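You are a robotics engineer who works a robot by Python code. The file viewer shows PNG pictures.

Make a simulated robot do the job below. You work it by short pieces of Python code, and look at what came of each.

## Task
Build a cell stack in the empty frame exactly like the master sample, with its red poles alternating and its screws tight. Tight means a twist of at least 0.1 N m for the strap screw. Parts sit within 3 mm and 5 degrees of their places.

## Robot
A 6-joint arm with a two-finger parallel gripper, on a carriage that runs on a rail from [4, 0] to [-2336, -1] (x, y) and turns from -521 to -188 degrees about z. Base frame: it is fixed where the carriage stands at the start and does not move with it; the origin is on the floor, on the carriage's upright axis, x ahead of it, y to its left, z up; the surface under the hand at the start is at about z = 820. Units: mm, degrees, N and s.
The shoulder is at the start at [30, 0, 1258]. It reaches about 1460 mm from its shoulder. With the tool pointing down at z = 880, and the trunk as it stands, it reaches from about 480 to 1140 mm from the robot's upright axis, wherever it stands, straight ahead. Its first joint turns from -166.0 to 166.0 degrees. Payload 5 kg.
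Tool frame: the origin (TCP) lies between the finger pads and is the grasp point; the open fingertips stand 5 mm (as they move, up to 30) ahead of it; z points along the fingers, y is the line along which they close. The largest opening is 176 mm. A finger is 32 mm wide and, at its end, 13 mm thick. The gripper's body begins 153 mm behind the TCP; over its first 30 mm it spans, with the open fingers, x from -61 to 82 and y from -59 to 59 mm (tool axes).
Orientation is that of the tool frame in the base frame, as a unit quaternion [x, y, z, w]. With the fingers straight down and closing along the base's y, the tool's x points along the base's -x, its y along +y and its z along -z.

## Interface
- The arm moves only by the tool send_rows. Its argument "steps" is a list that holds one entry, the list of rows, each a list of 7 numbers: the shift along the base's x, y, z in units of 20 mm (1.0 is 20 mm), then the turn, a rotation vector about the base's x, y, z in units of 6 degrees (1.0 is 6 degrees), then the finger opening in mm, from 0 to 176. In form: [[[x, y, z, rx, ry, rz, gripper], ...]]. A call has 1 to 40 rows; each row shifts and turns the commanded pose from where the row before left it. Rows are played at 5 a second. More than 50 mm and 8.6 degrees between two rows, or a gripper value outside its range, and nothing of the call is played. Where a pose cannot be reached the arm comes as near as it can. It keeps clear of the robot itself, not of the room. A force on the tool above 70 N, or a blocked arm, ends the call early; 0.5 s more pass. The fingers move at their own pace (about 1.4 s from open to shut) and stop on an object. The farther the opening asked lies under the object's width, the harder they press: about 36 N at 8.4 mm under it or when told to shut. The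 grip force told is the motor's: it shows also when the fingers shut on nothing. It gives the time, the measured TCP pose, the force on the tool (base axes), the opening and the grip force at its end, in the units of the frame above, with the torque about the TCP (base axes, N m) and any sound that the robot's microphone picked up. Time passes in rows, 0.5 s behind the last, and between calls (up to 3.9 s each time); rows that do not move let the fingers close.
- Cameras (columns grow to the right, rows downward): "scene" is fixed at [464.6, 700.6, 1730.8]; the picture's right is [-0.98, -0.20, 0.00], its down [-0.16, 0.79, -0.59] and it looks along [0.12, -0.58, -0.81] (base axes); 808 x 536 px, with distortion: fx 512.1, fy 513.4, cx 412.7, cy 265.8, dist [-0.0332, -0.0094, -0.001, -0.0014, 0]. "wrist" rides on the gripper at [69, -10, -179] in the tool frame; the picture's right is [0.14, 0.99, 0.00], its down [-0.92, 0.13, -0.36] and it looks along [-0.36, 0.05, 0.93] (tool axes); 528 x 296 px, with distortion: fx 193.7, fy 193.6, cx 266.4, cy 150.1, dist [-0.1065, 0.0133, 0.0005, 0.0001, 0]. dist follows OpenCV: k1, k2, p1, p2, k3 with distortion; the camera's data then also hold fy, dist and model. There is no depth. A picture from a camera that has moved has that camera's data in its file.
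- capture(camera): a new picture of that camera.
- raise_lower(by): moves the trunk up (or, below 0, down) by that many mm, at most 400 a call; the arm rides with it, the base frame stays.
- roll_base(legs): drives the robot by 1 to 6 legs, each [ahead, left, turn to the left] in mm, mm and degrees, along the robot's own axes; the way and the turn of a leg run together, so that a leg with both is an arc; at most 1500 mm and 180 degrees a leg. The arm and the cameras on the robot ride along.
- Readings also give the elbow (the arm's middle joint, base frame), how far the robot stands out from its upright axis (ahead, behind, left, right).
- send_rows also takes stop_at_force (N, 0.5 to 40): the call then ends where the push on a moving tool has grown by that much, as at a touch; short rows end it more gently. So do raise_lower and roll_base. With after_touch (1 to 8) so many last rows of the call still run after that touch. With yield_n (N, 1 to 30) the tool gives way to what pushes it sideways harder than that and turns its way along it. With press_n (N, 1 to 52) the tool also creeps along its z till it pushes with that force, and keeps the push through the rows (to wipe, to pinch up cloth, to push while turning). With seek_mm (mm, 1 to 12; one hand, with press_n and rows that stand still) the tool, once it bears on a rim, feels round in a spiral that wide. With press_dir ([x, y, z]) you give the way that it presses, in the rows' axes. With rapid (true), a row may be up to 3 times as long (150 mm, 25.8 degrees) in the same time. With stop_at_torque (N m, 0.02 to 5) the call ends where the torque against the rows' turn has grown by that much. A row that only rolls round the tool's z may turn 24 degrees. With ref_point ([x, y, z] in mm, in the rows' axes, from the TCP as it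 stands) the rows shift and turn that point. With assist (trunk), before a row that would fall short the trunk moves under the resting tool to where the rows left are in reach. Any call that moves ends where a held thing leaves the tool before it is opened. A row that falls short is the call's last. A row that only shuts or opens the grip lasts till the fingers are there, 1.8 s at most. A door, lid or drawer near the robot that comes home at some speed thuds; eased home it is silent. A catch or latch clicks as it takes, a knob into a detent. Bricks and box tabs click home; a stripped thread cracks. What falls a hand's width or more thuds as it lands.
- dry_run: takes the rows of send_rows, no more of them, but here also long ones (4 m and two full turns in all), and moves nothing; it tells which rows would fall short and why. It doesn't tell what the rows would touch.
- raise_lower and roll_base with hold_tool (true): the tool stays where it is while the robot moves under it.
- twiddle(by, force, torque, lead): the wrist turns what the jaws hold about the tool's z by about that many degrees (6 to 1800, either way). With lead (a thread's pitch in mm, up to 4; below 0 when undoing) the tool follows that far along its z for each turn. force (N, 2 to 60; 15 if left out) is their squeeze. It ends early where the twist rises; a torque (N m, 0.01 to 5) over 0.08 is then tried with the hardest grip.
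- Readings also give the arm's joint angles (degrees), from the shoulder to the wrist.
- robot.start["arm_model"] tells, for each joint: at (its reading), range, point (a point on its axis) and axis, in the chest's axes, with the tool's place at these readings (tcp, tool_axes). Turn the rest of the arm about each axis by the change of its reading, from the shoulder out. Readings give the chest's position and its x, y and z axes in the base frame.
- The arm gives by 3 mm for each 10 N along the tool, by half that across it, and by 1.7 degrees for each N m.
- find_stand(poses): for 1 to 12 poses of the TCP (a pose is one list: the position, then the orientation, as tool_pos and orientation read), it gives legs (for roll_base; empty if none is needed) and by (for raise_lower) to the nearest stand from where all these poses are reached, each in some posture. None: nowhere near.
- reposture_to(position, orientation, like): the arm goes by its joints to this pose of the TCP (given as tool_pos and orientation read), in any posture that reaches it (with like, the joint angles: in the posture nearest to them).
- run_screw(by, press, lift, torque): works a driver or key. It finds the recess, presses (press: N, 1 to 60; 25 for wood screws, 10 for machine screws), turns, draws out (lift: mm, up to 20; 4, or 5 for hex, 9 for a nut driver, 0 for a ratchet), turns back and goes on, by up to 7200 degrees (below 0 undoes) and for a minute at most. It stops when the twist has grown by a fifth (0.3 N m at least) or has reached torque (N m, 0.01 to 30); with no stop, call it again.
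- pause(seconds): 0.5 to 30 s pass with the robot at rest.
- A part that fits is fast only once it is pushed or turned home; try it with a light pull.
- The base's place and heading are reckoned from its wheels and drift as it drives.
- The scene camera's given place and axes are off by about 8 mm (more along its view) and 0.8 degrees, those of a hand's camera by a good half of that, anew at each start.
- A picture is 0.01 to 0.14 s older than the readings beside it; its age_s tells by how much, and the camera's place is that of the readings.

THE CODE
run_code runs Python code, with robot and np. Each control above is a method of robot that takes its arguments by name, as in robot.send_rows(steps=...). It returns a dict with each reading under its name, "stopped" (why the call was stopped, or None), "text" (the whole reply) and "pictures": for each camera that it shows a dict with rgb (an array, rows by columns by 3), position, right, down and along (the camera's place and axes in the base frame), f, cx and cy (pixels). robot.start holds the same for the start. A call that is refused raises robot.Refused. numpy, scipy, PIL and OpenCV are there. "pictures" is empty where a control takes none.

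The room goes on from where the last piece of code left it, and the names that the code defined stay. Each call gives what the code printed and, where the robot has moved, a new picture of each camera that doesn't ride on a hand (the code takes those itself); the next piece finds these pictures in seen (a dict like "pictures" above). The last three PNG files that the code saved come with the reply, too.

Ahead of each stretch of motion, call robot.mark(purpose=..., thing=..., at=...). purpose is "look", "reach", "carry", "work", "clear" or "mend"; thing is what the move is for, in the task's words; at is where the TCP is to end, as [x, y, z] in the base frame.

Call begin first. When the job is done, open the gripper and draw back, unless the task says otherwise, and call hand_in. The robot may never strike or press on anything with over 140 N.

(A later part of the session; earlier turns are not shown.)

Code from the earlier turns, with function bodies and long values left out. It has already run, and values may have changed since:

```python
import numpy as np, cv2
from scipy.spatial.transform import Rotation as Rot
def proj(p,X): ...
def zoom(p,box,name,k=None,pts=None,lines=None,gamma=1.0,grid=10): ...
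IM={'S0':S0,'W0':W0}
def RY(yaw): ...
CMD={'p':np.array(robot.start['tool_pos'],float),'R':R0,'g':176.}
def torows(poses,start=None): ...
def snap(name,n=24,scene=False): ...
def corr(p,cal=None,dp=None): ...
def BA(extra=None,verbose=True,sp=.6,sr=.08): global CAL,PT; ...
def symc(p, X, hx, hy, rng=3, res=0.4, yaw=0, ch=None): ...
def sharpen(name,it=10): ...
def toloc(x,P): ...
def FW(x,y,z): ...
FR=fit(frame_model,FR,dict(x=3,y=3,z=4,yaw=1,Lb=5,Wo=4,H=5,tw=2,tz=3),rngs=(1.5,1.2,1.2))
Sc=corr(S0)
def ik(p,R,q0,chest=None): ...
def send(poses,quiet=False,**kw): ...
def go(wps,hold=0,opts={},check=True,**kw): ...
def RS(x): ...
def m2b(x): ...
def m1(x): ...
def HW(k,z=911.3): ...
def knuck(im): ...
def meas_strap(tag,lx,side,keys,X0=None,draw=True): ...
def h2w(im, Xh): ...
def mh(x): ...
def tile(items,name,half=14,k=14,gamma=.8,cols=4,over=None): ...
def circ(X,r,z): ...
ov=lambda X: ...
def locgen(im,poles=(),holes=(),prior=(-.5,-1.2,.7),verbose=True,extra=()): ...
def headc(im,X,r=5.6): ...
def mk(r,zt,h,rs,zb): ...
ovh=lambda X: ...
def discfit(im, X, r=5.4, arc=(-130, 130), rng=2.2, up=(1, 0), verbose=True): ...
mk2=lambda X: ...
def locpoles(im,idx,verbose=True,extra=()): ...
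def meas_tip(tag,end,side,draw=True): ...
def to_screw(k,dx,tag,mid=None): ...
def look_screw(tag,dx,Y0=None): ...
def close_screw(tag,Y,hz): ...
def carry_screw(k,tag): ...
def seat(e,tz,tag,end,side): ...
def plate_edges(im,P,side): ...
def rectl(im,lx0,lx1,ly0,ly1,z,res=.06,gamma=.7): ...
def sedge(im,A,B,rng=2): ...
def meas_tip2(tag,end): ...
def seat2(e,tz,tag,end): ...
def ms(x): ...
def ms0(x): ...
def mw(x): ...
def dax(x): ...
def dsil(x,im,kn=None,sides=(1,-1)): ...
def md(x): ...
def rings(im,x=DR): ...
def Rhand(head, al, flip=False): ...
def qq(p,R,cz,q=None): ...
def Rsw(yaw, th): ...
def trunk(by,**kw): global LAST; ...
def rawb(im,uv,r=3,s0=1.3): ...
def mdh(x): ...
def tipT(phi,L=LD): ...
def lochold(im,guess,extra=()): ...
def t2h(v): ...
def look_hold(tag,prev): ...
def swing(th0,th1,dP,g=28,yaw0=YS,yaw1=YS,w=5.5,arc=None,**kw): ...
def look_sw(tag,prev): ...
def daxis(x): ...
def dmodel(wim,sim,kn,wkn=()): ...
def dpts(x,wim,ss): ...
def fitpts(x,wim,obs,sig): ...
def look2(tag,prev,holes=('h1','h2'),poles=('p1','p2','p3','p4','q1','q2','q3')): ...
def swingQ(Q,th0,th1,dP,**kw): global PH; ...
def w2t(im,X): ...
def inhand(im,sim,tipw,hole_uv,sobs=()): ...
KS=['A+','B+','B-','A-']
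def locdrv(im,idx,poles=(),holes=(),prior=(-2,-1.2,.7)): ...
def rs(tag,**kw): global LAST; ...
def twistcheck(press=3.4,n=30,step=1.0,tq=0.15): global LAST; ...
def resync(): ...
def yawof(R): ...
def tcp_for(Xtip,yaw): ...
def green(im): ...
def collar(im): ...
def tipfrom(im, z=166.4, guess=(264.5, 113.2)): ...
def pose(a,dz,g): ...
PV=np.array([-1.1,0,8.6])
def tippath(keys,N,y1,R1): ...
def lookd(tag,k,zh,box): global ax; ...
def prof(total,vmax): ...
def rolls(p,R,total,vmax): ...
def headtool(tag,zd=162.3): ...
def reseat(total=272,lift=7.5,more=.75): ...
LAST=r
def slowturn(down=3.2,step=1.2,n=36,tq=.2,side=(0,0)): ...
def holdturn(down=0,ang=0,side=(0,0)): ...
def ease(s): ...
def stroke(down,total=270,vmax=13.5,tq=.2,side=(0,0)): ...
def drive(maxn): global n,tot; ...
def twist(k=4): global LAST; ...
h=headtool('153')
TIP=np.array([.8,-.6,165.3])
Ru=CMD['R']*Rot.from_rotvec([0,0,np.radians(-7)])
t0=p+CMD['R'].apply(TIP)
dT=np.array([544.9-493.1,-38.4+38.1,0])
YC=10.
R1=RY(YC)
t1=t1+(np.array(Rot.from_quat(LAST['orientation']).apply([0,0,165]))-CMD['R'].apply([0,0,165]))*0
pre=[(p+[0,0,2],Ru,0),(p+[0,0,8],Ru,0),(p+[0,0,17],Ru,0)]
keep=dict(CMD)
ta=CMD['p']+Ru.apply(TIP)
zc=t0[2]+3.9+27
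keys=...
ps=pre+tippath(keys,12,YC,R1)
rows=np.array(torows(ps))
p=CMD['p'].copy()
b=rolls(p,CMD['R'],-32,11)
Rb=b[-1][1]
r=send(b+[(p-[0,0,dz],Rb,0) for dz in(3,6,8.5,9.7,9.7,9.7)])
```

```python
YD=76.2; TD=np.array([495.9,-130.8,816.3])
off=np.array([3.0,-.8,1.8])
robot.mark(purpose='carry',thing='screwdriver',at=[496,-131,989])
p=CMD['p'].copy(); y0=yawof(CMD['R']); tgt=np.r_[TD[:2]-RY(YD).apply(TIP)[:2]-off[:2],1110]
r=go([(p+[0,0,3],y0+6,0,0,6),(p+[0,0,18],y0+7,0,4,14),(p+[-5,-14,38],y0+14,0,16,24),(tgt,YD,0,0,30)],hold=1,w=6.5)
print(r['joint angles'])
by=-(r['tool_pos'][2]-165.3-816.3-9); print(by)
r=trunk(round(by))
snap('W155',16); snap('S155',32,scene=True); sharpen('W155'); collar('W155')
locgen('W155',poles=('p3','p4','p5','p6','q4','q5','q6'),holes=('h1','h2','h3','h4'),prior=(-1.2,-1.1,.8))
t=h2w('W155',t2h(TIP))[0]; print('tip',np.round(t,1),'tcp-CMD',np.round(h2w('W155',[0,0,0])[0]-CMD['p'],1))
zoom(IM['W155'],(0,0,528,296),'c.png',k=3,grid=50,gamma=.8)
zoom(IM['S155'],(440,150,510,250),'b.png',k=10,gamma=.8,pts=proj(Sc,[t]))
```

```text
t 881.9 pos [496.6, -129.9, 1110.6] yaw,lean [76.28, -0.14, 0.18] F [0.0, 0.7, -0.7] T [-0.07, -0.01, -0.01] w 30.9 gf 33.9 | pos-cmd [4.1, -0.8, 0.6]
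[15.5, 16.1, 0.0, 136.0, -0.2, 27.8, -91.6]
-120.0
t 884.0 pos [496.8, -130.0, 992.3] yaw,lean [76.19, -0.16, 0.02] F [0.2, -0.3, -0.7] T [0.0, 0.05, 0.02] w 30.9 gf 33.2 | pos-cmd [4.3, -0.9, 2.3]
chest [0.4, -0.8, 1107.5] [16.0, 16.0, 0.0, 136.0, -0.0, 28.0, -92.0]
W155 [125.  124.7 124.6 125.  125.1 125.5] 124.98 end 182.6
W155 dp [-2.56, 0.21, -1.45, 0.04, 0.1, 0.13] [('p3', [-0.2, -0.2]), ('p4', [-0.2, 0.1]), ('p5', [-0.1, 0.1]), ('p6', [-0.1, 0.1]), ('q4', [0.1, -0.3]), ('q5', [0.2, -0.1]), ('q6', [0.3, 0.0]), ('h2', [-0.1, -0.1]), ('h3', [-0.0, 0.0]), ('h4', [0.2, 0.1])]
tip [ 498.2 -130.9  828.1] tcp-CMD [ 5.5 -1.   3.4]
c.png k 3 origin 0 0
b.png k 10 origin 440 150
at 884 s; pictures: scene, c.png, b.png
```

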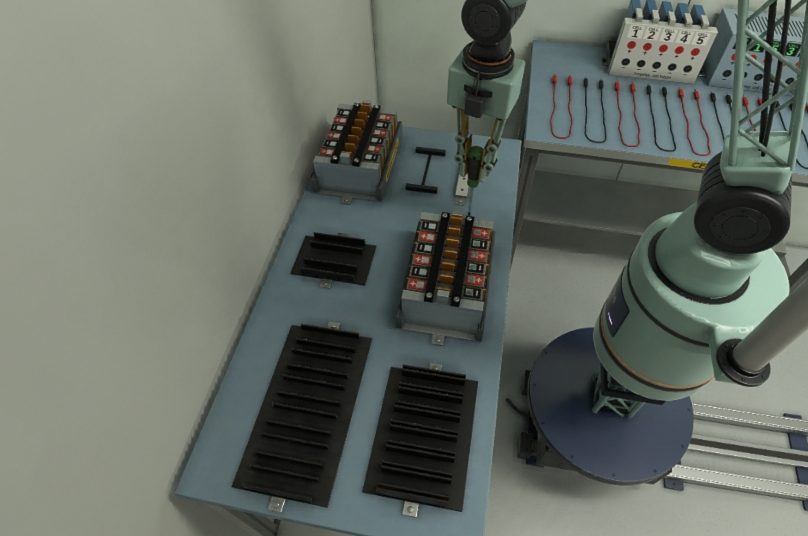

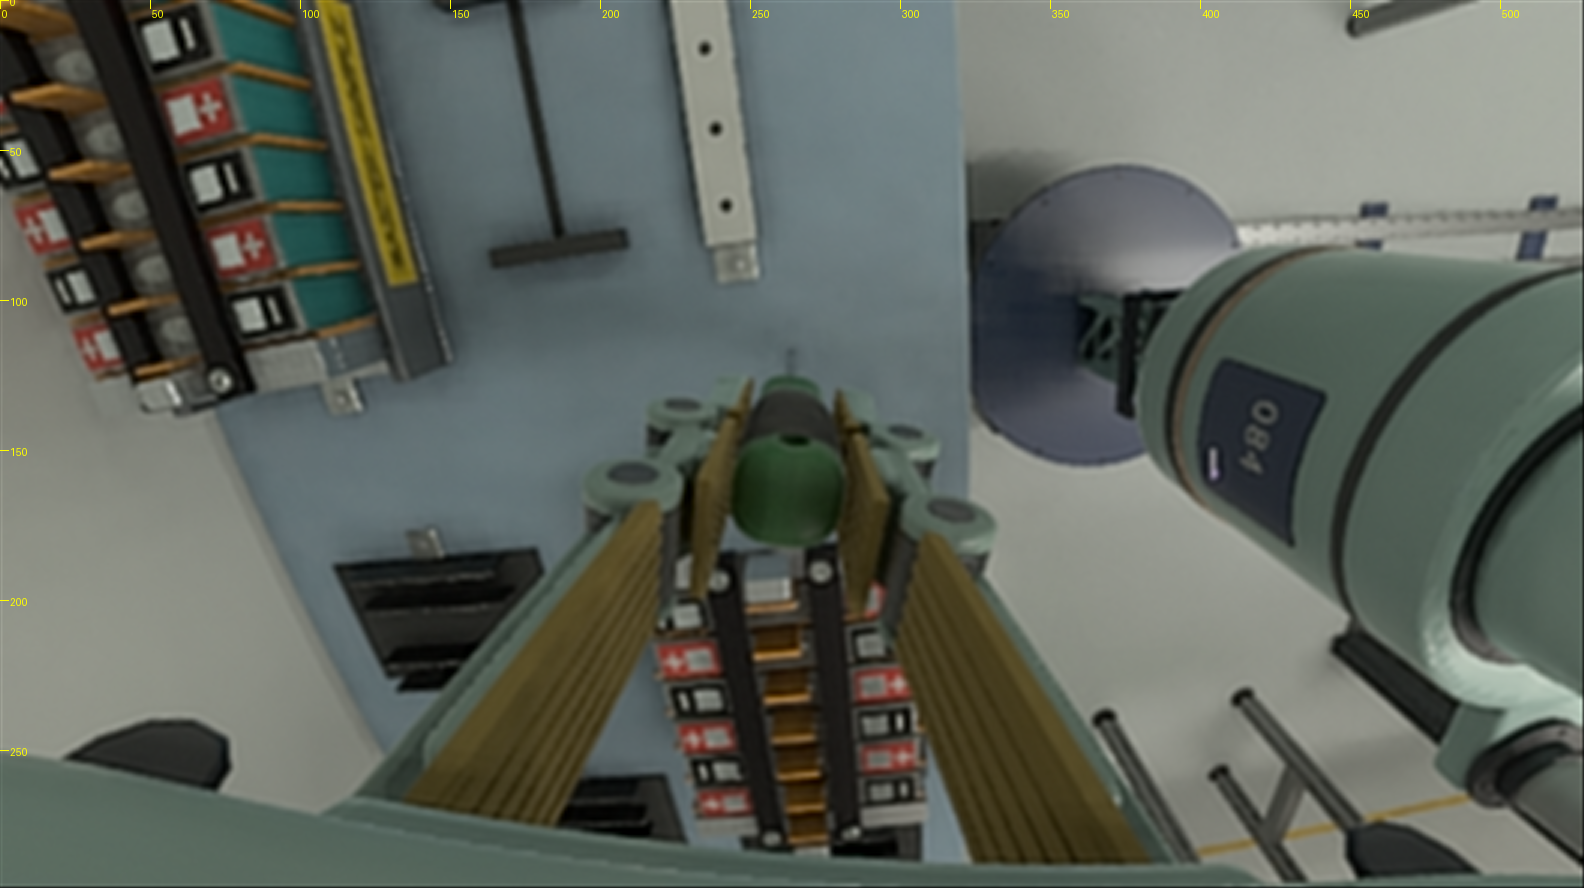

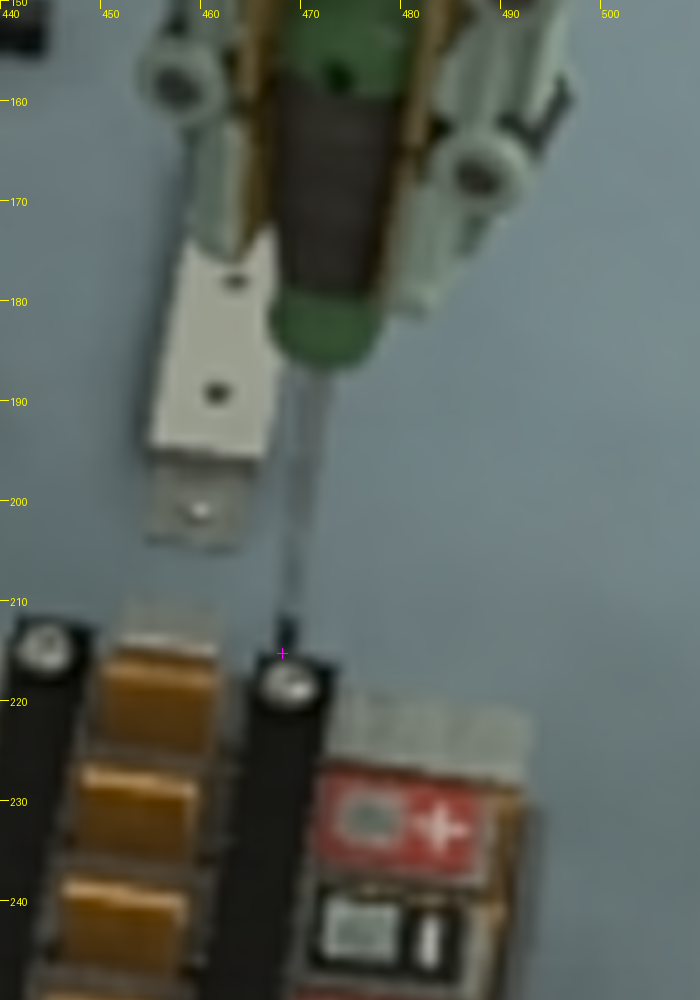

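```python
robot.mark(purpose='carry',thing='screwdriver',at=[460,-281,852])
p=CMD['p'].copy(); R=CMD['R']; hd=np.array([np.cos(np.radians(YD)),np.sin(np.radians(YD)),0])
C=p+[-1.5,0,-11.3-157]                       # where the pivot would be with zero radius
zend=851.5-2.3; aend=np.degrees(np.arccos((zend-C[2])/153.5)); print(aend)
ps=[(p+[-.5,0,-3],R,27.5),(p+[-1.2,0,-8],R,27.5),(p+[-1.5,0,-11.8],R,27.5),(p+[-1.5,0,-13.3],R,27.5)]
w=np.r_[.25,.5,.75,np.ones(14),.75,.5,.25]; 
for a in np.cumsum(w)/w.sum()*aend:
    L=np.interp(a,[0,30,90],[155,153.5,153.5]); ar=np.radians(a)
    ps.append((C-hd*L*np.sin(ar)+[0,0,L*np.cos(ar)],R,27.5))
q=np.array(LAST['joint angles']); mn=99
for p_,R_,g_ in ps: q,e=ik(p_,R_,q); mn=min(mn,abs(q[5]))
print('wrist bend min',mn,np.round(q),ps[-1][0]); dr=robot.dry_run(steps=[torows(ps)])['text']; print(dr)
assert mn>7 and 'every row is in reach' in dr
r=send(ps+[ps[-1]]*2)
snap('W156',16); snap('S156',32,scene=True); sharpen('W156')
zoom(IM['W156'],(0,0,528,296),'c.png',k=3,grid=50,gamma=.8)
zoom(IM['S156'],(440,130,530,230),'b.png',k=10,gamma=.8)
```

```text
79.67956615171958
wrist bend min 10.170518958303935 [  33.   32.    0.  138.    0.   10. -109.] [ 455.  -275.7  849.2]
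every row is in reach
t 889.2 pos [459.3, -276.2, 850.9] yaw,lean [76.19, -0.18, -0.14] F ('mean', [-0.14, 0.02, -0.31]) T [0.08, -0.04, 0.01] w 30.9 gf 12.2 | pos-cmd [4.3, -0.5, 1.7]
c.png k 3 origin 0 0
b.png k 10 origin 440 130
at 889 s; pictures: scene, c.png, b.png
```

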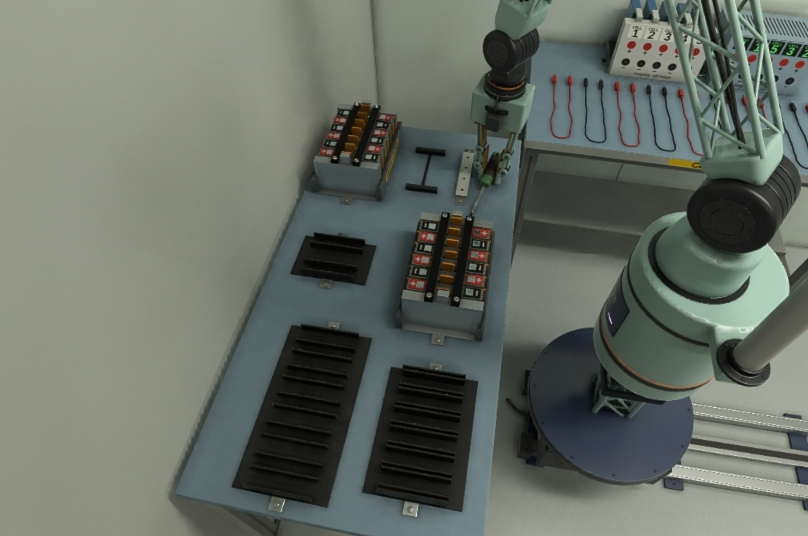

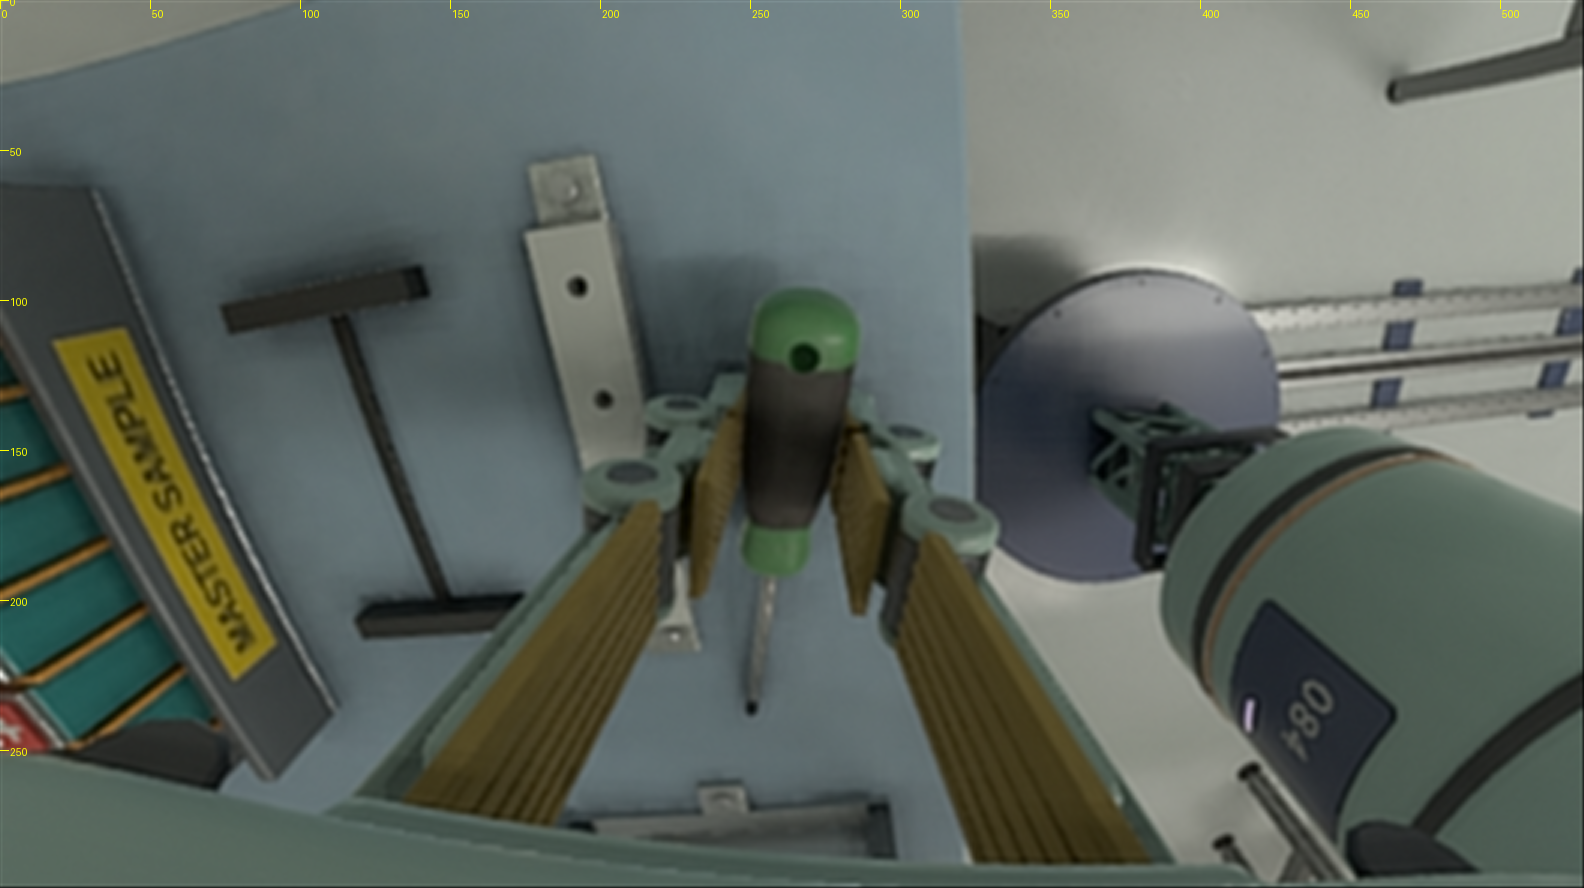

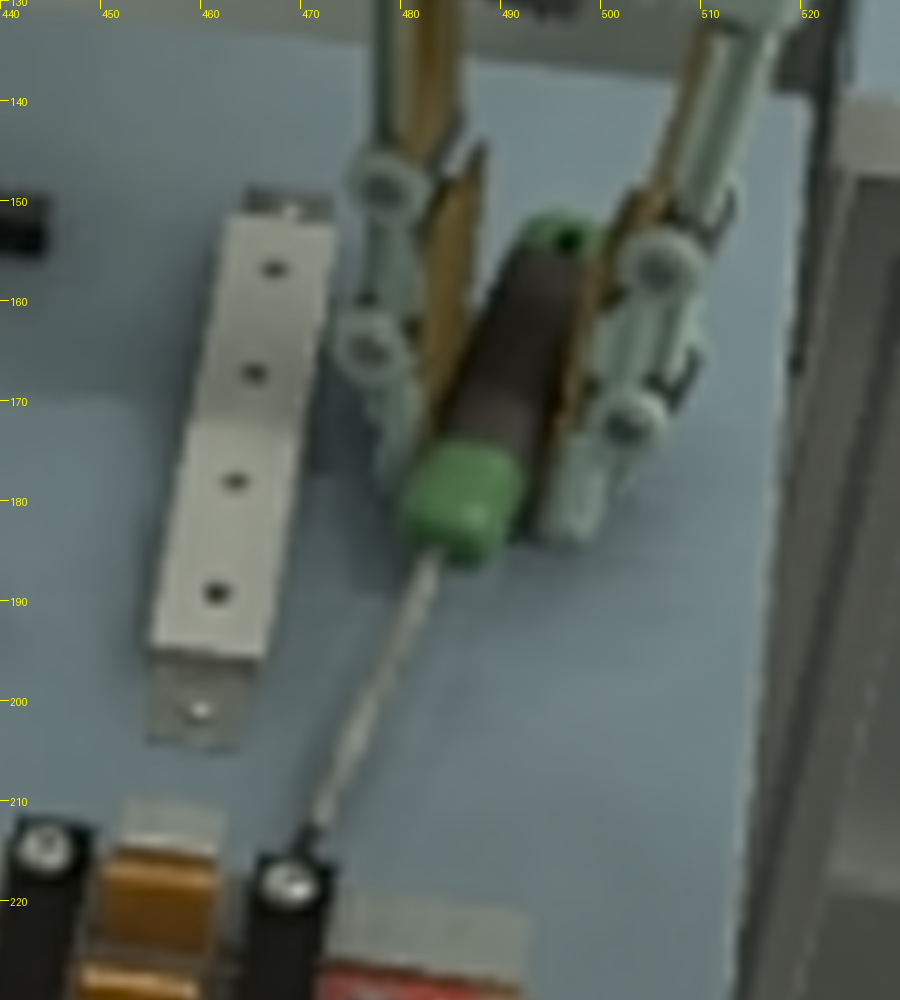

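```python
robot.mark(purpose='clear',thing='screwdriver',at=[459,-276,850])
p=CMD['p']+[0,0,-1.0]; R=CMD['R']
r=send([(p,R,27.5),(p,R,34.5),(p,R,34.5),(p,R,34.5)]); print(r['text'])
snap('W157',12); snap('S157',24,scene=True); sharpen('W157')
zoom(IM['W157'],(170,60,370,280),'c.png',k=5,grid=20,gamma=.8)
zoom(IM['S157'],(440,130,530,230),'b.png',k=10,gamma=.8)
```

```text
t 890.5 pos [459.5, -276.1, 849.7] yaw,lean [76.19, -0.18, -0.14] F ('mean', [-0.23, -0.35, 0.13]) T [0.03, 0.0, 0.02] w 34.5 gf 0.1 | pos-cmd [4.5, -0.4, 1.5]
clock: 890.5
tool_pos: [459.5, -276.1, 849.7]
orientation: [-0.617, 0.787, 0.0, 0.002]
force: [0.8, 0.6, 0.0]
mean force: [-0.23, -0.35, 0.13]
torque: [0.03, 0.0, 0.02]
width: 34.5
gripper_force: 0.1
joint angles: [32.9, 31.6, 0.0, 137.8, 0.6, 10.5, -109.7]
elbow: [346.8, -205.3, 1636.5]
joints allow a turn about the tool's z of: [280.0, -60.0]
trunk travel left (down, up): [-74.0, 276.0]
robot x, y, heading: [2.9, -1.7, 0.1]
stands out: [525.0, 2566.0, 343.0, 364.0]
chest position: [0.3, -0.8, 1107.4]
chest axes: [[1.0, 0.0, 0.0], [0.0, 1.0, 0.0], [0.0, 0.0, 1.0]]
c.png k 5 origin 170 60
b.png k 10 origin 440 130
at 891 s; pictures: scene, c.png, b.png
```

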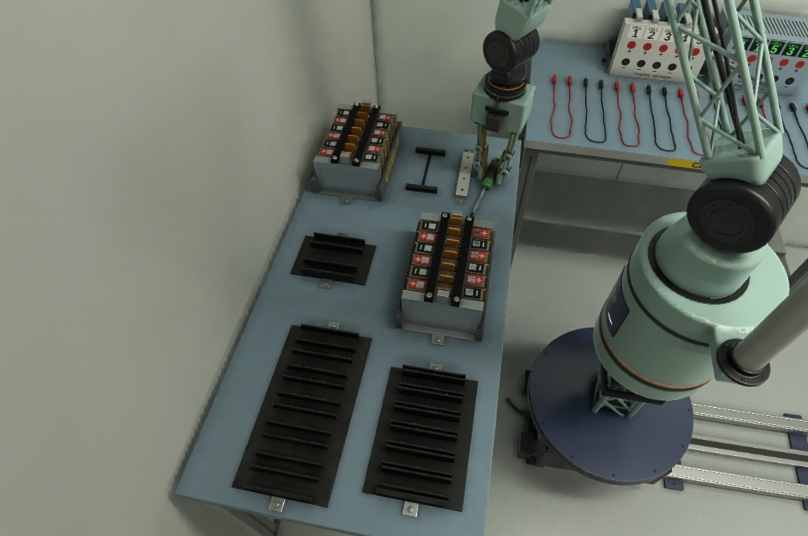

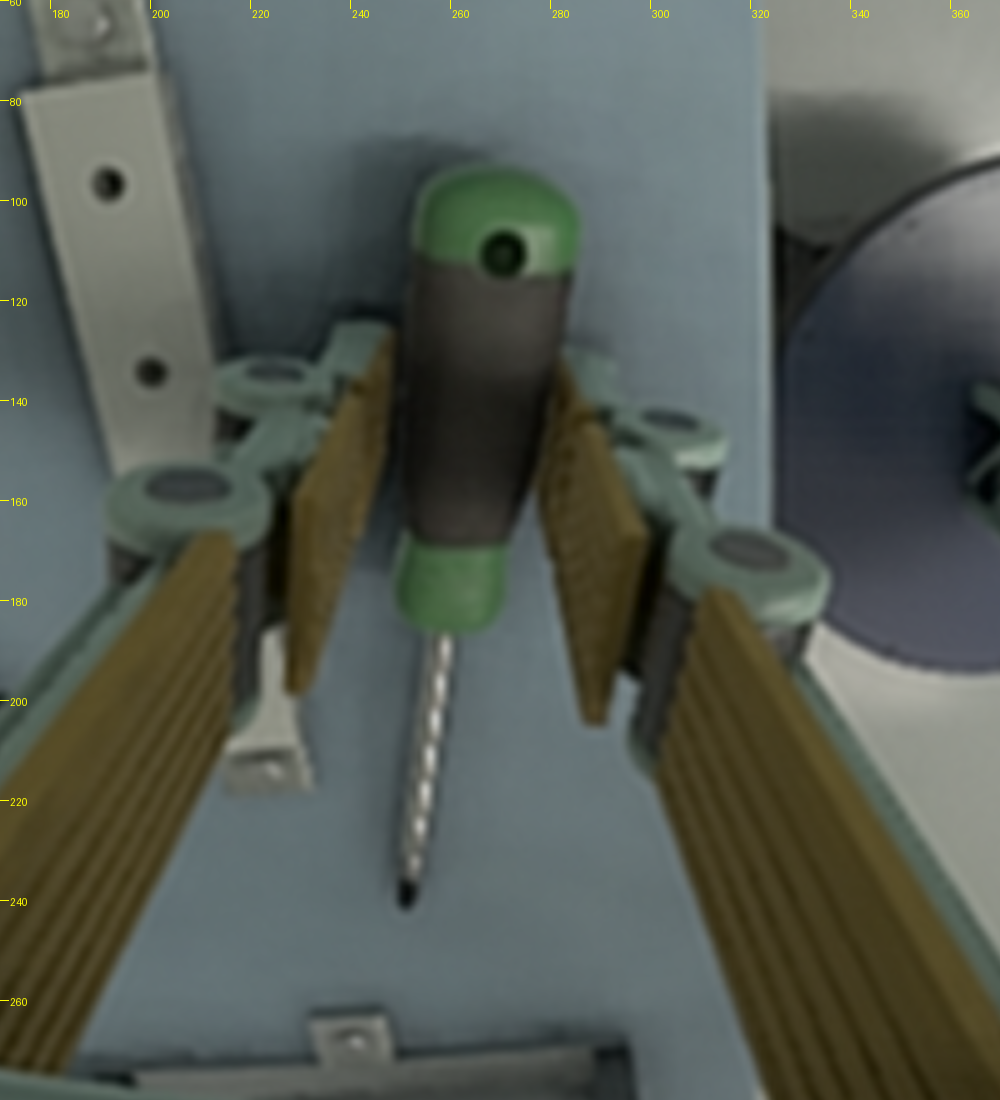

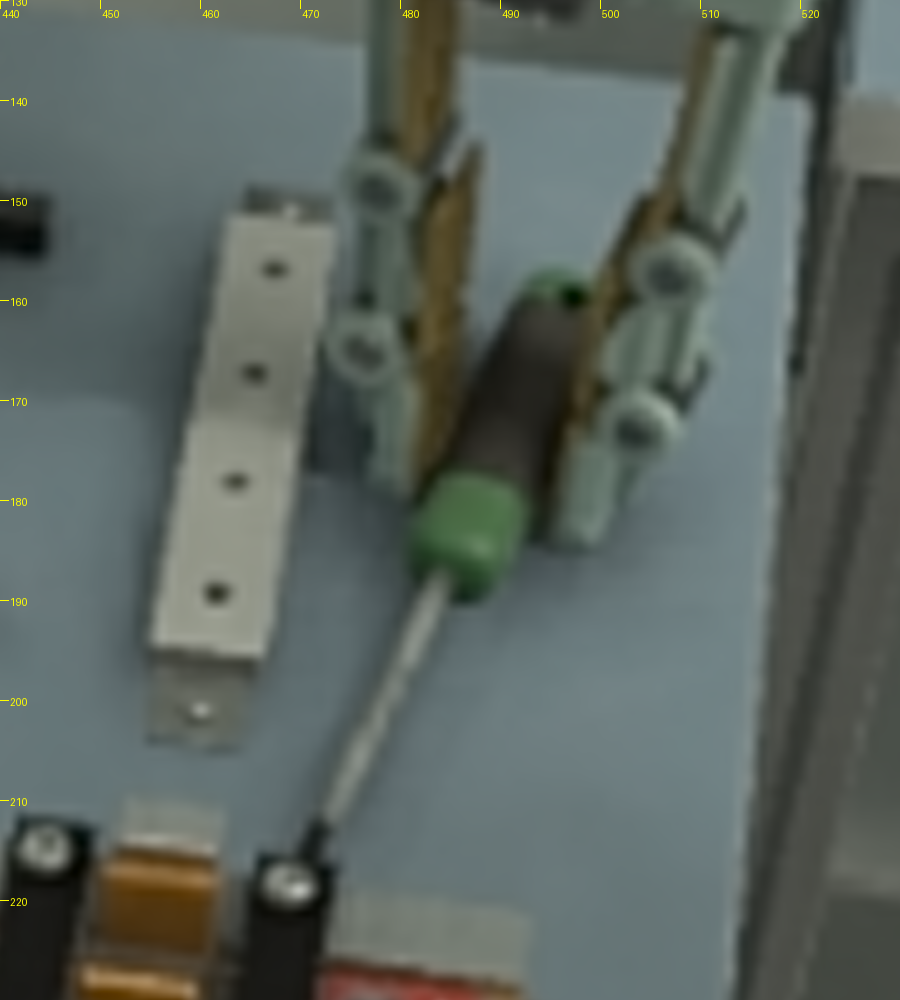

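```python
robot.mark(purpose='clear',thing='screwdriver',at=[490,-250,1060])
p=CMD['p'].copy()
r=go([(p+[0,0,1],None,52,0,1),(p+[0,0,60],None,60,25,25),([486,-250,1058],None,90,0,40)],hold=2)
snap('W158',16); snap('S158',48,scene=True); sharpen('W158')
zoom(IM['W158'],(0,0,528,296),'c.png',k=3,grid=50,gamma=.8)
zoom(IM['S158'],(300,90,530,350),'b.png',k=5,grid=20,gamma=.8,pts=proj(Sc,[PT['dtip'],PT['dhole']]))
```

```text
t 893.6 pos [490.7, -250.7, 1059.0] yaw,lean [76.19, -0.23, 0.11] F ('mean', [0.01, 0.48, 0.54]) T [0.0, 0.0, -0.01] w 90.4 gf 0.1 | pos-cmd [4.7, -0.7, 1.0]
c.png k 3 origin 0 0
b.png k 5 origin 300 90
at 894 s; pictures: scene, c.png, b.png
```

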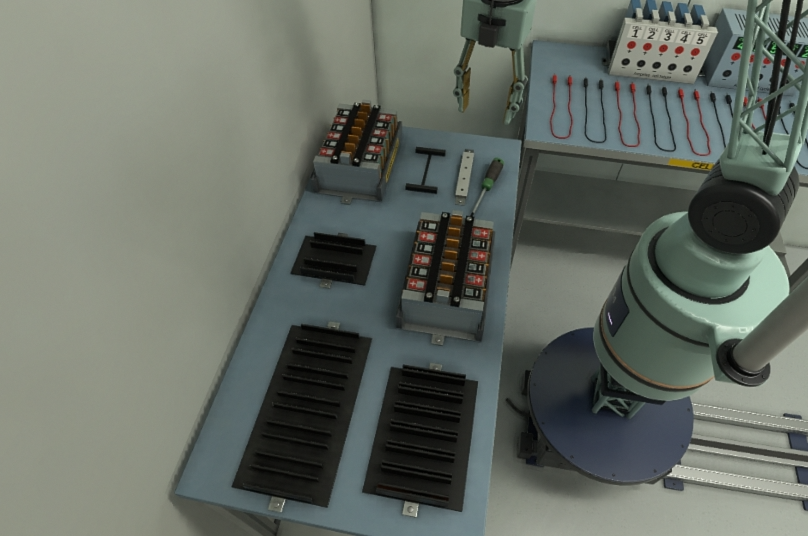

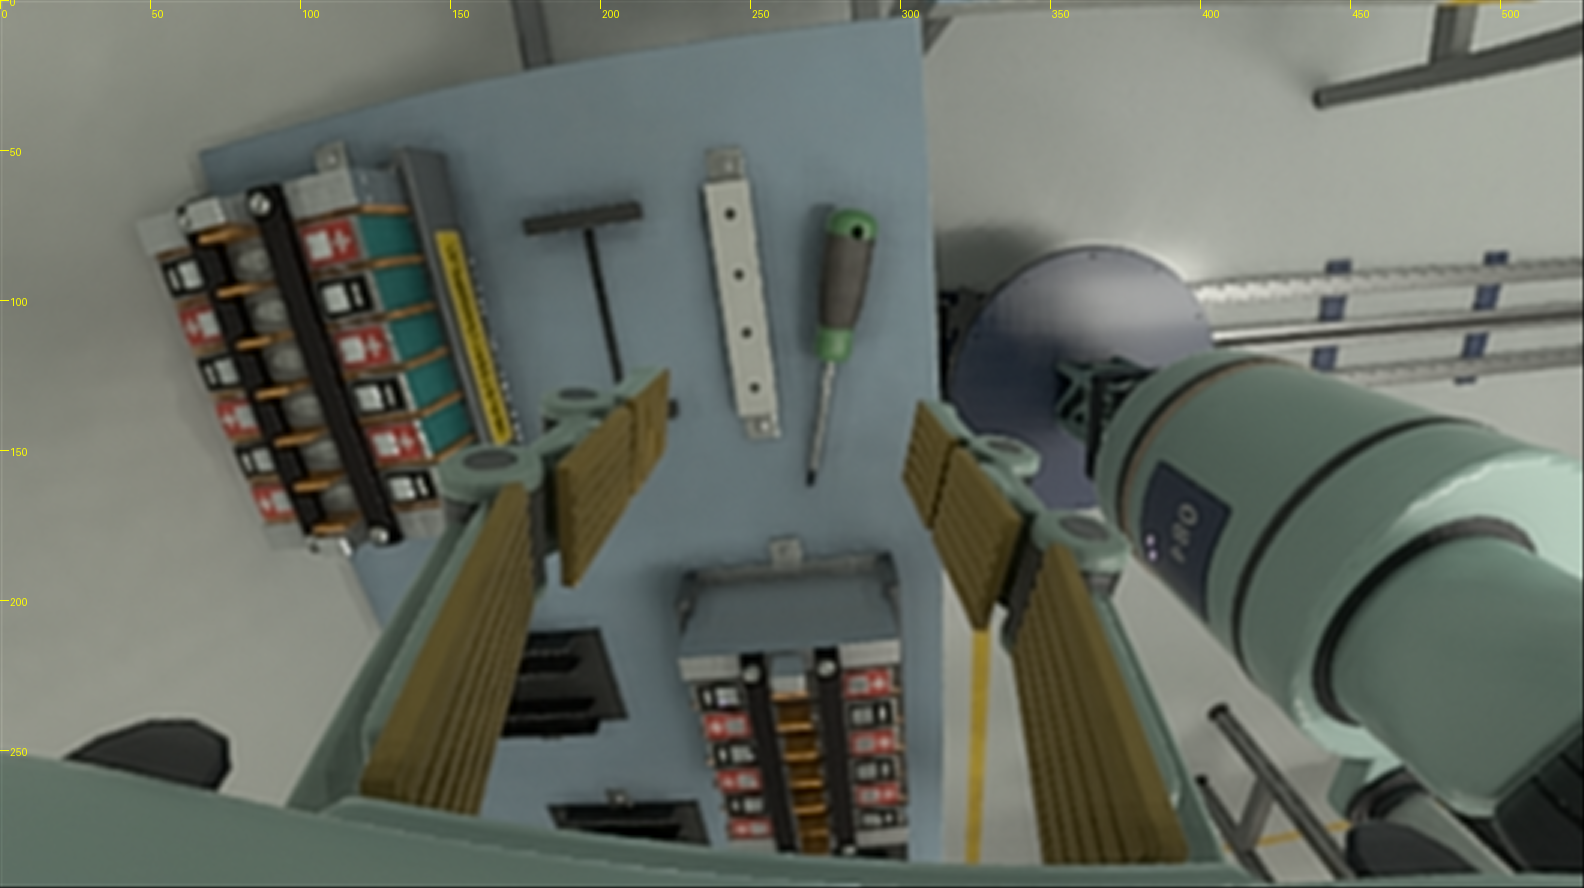

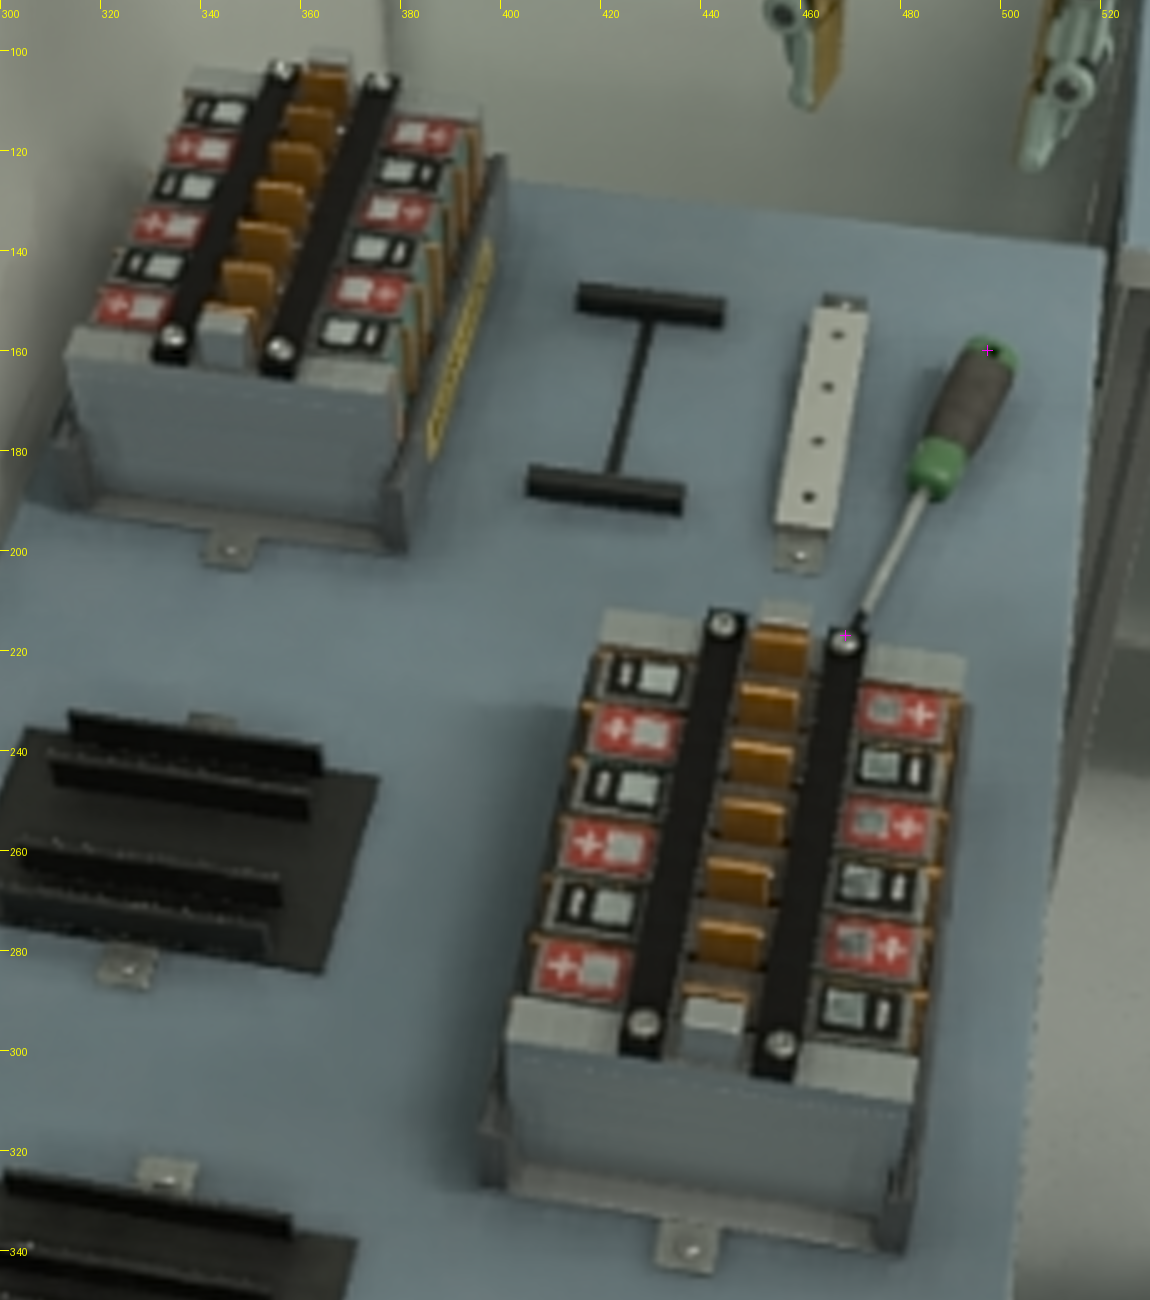

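```python
mp=np.array([PT[k] for k in('p1','p2','p3','p4','p5','p6')]); mq=np.array([PT[k] for k in('q1','q2','q3','q4','q5','q6')])
mc=(mp.mean(0)+mq.mean(0))/2; ny=((mp+mq)/2-mc)[:,1]; hx=np.mean(mq[:,0]-mp[:,0])/2; print('master pitch',np.round(ny,1),'half span',round(hx,1))
print('master screws',[np.round((PT[k]-mc)[:2],1).tolist() for k in('ms1','ms2','ms3','ms4')])
for im in ('S158','W120','W149'):
    out=[]
    for i in range(6):
        row=[]
        for sx in(-1,1):
            X=FW(sx*hx,ny[i],912.5); uv=proj(corr(IM[im]),X)[0]
            try:
                Y,c=symc(IM[im],X,10.5,11,4.5,ch='min'); row.append((np.round(toloc(FR,Y)[:2]-[sx*hx,ny[i]],1).tolist(),round(float(c),2)))
            except Exception as e: row.append(None)
        out.append(row)
    print(im); [print('  cell',i+1,r_) for i,r_ in enumerate(out)]
for k in KS: X=discfit('W120' if k[0]=='B' else 'W149',HW(k,925 if k=='B-' or k=='B+' else 921.7),5.4,arc=(-180,180),verbose=False); print(k,np.round(toloc(FR,X)[:2],1))
tile([('S158',HW(k,921)) for k in KS]+[('S158',PT[k]) for k in ('ms1','ms2','ms3','ms4')],'a.png',half=7,k=24,gamma=.8,over=lambda X:[circ(X,5.5,919)])
```

```text
master pitch [-76.4 -45.7 -15.3  15.2  45.8  76.3] half span 48.4
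master screws [[-26.2, -104.3], [-27.1, 102.7], [26.6, -103.6], [25.2, 103.1]]
S158
  cell 1 [None, None]
  cell 2 [None, None]
  cell 3 [None, None]
  cell 4 [None, None]
  cell 5 [None, None]
  cell 6 [None, None]
W120
  cell 1 [None, None]
  cell 2 [None, None]
  cell 3 [None, None]
  cell 4 [None, None]
  cell 5 [None, None]
  cell 6 [None, None]
W149
  cell 1 [None, None]
  cell 2 [None, None]
  cell 3 [None, None]
  cell 4 [None, None]
  cell 5 [None, None]
  cell 6 [None, None]
A+ [[  26.5 -103.3  100.5]]
B+ [[ 25.7 101.8 103.8]]
B- [[-26.1 102.2 103.8]]
A- [[ -26.2 -103.6  100.5]]
at 894 s; pictures: a.png
```

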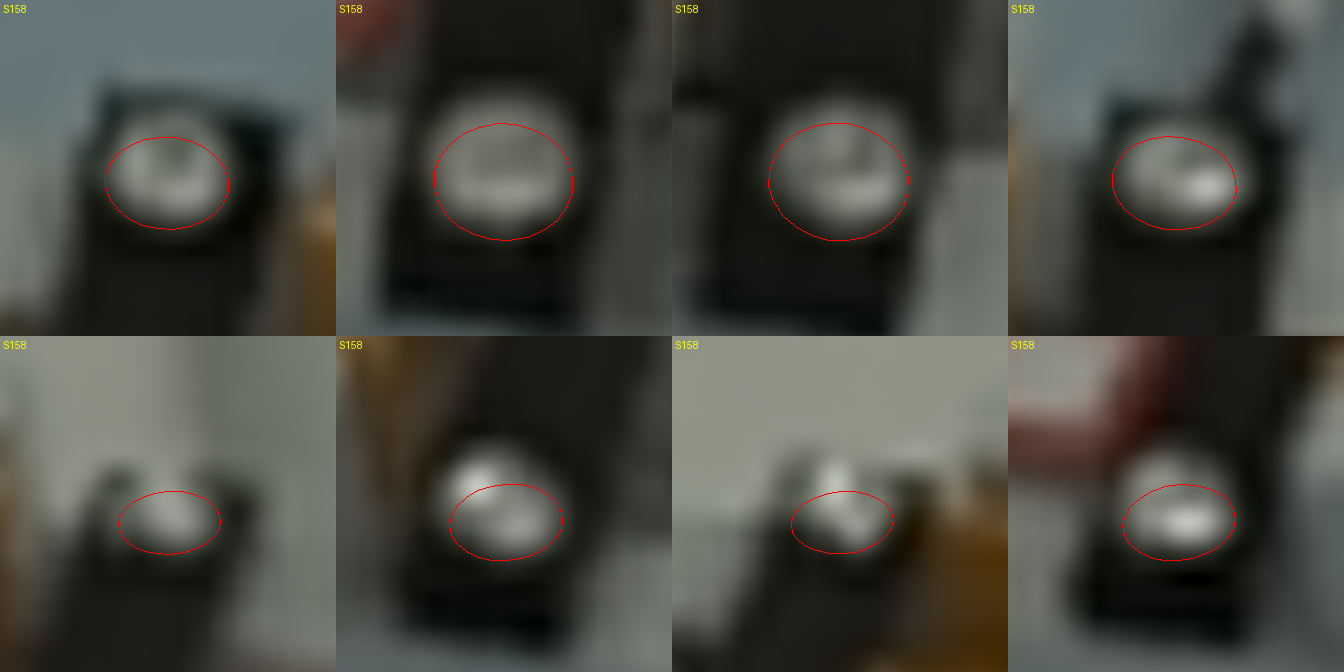

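```python
for im in ('S158','W120','W149'):
    print(im)
    for i in range(6):
        row=[]
        for sx in(-1,1):
            X=np.ravel(FW(sx*hx,ny[i],912.5))
            try:
                Y,c=symc(IM[im],X,10.5,11,4.5,ch='min'); row.append((np.round(np.ravel(toloc(FR,Y))[:2]-[sx*hx,ny[i]],1).tolist(),round(float(c),2)))
            except Exception as e: row.append(repr(e)[:50])
        print('  cell',i+1,row)
```

```text
S158
  cell 1 [([1.1, 0.5], 0.88), ([0.8, 0.1], 0.97)]
  cell 2 [([0.2, -0.1], 0.92), ([-0.4, -0.4], 0.96)]
  cell 3 [([-0.4, -0.3], 0.67), ([-0.3, -0.9], 0.96)]
  cell 4 [([0.7, -0.3], 0.81), ([0.4, -0.5], 0.94)]
  cell 5 [([-2.2, -2.2], 0.53), ([-0.5, -1.1], 0.95)]
  cell 6 [([0.3, -0.2], 0.94), ([-0.1, -0.8], 0.92)]
W120
  cell 1 [([0.9, -0.1], 0.85), ([0.8, -0.4], 0.97)]
  cell 2 [([0.1, -0.2], 0.93), ([-0.3, -0.7], 0.86)]
  cell 3 [([0.1, -0.5], 0.89), ([-0.2, -1.1], 0.93)]
  cell 4 [([0.6, -0.3], 0.92), ([0.4, -0.4], 0.91)]
  cell 5 [([-0.0, -0.9], 0.93), ([-0.6, -1.5], 0.97)]
  cell 6 [([0.3, -0.5], 0.95), ([-0.9, -0.8], 0.84)]
W149
  cell 1 [([1.2, 0.3], 0.87), ([1.0, -0.3], 0.95)]
  cell 2 [([-0.3, -0.2], 0.89), ([-0.7, -0.7], 0.81)]
  cell 3 [([0.3, -0.8], 0.99), ([-0.3, -1.0], 0.93)]
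  cell 4 [([0.5, -0.6], 0.89), ([0.1, -0.2], 0.88)]
  cell 5 [([-0.0, -1.4], 0.88), ([-0.1, -1.2], 0.95)]
  cell 6 [([0.1, -0.9], 0.92), ([-0.0, -0.8], 0.78)]
at 894 s; pictures: none, as the robot has not moved
```

Request:
hand_in()

```text
Handed in.
```

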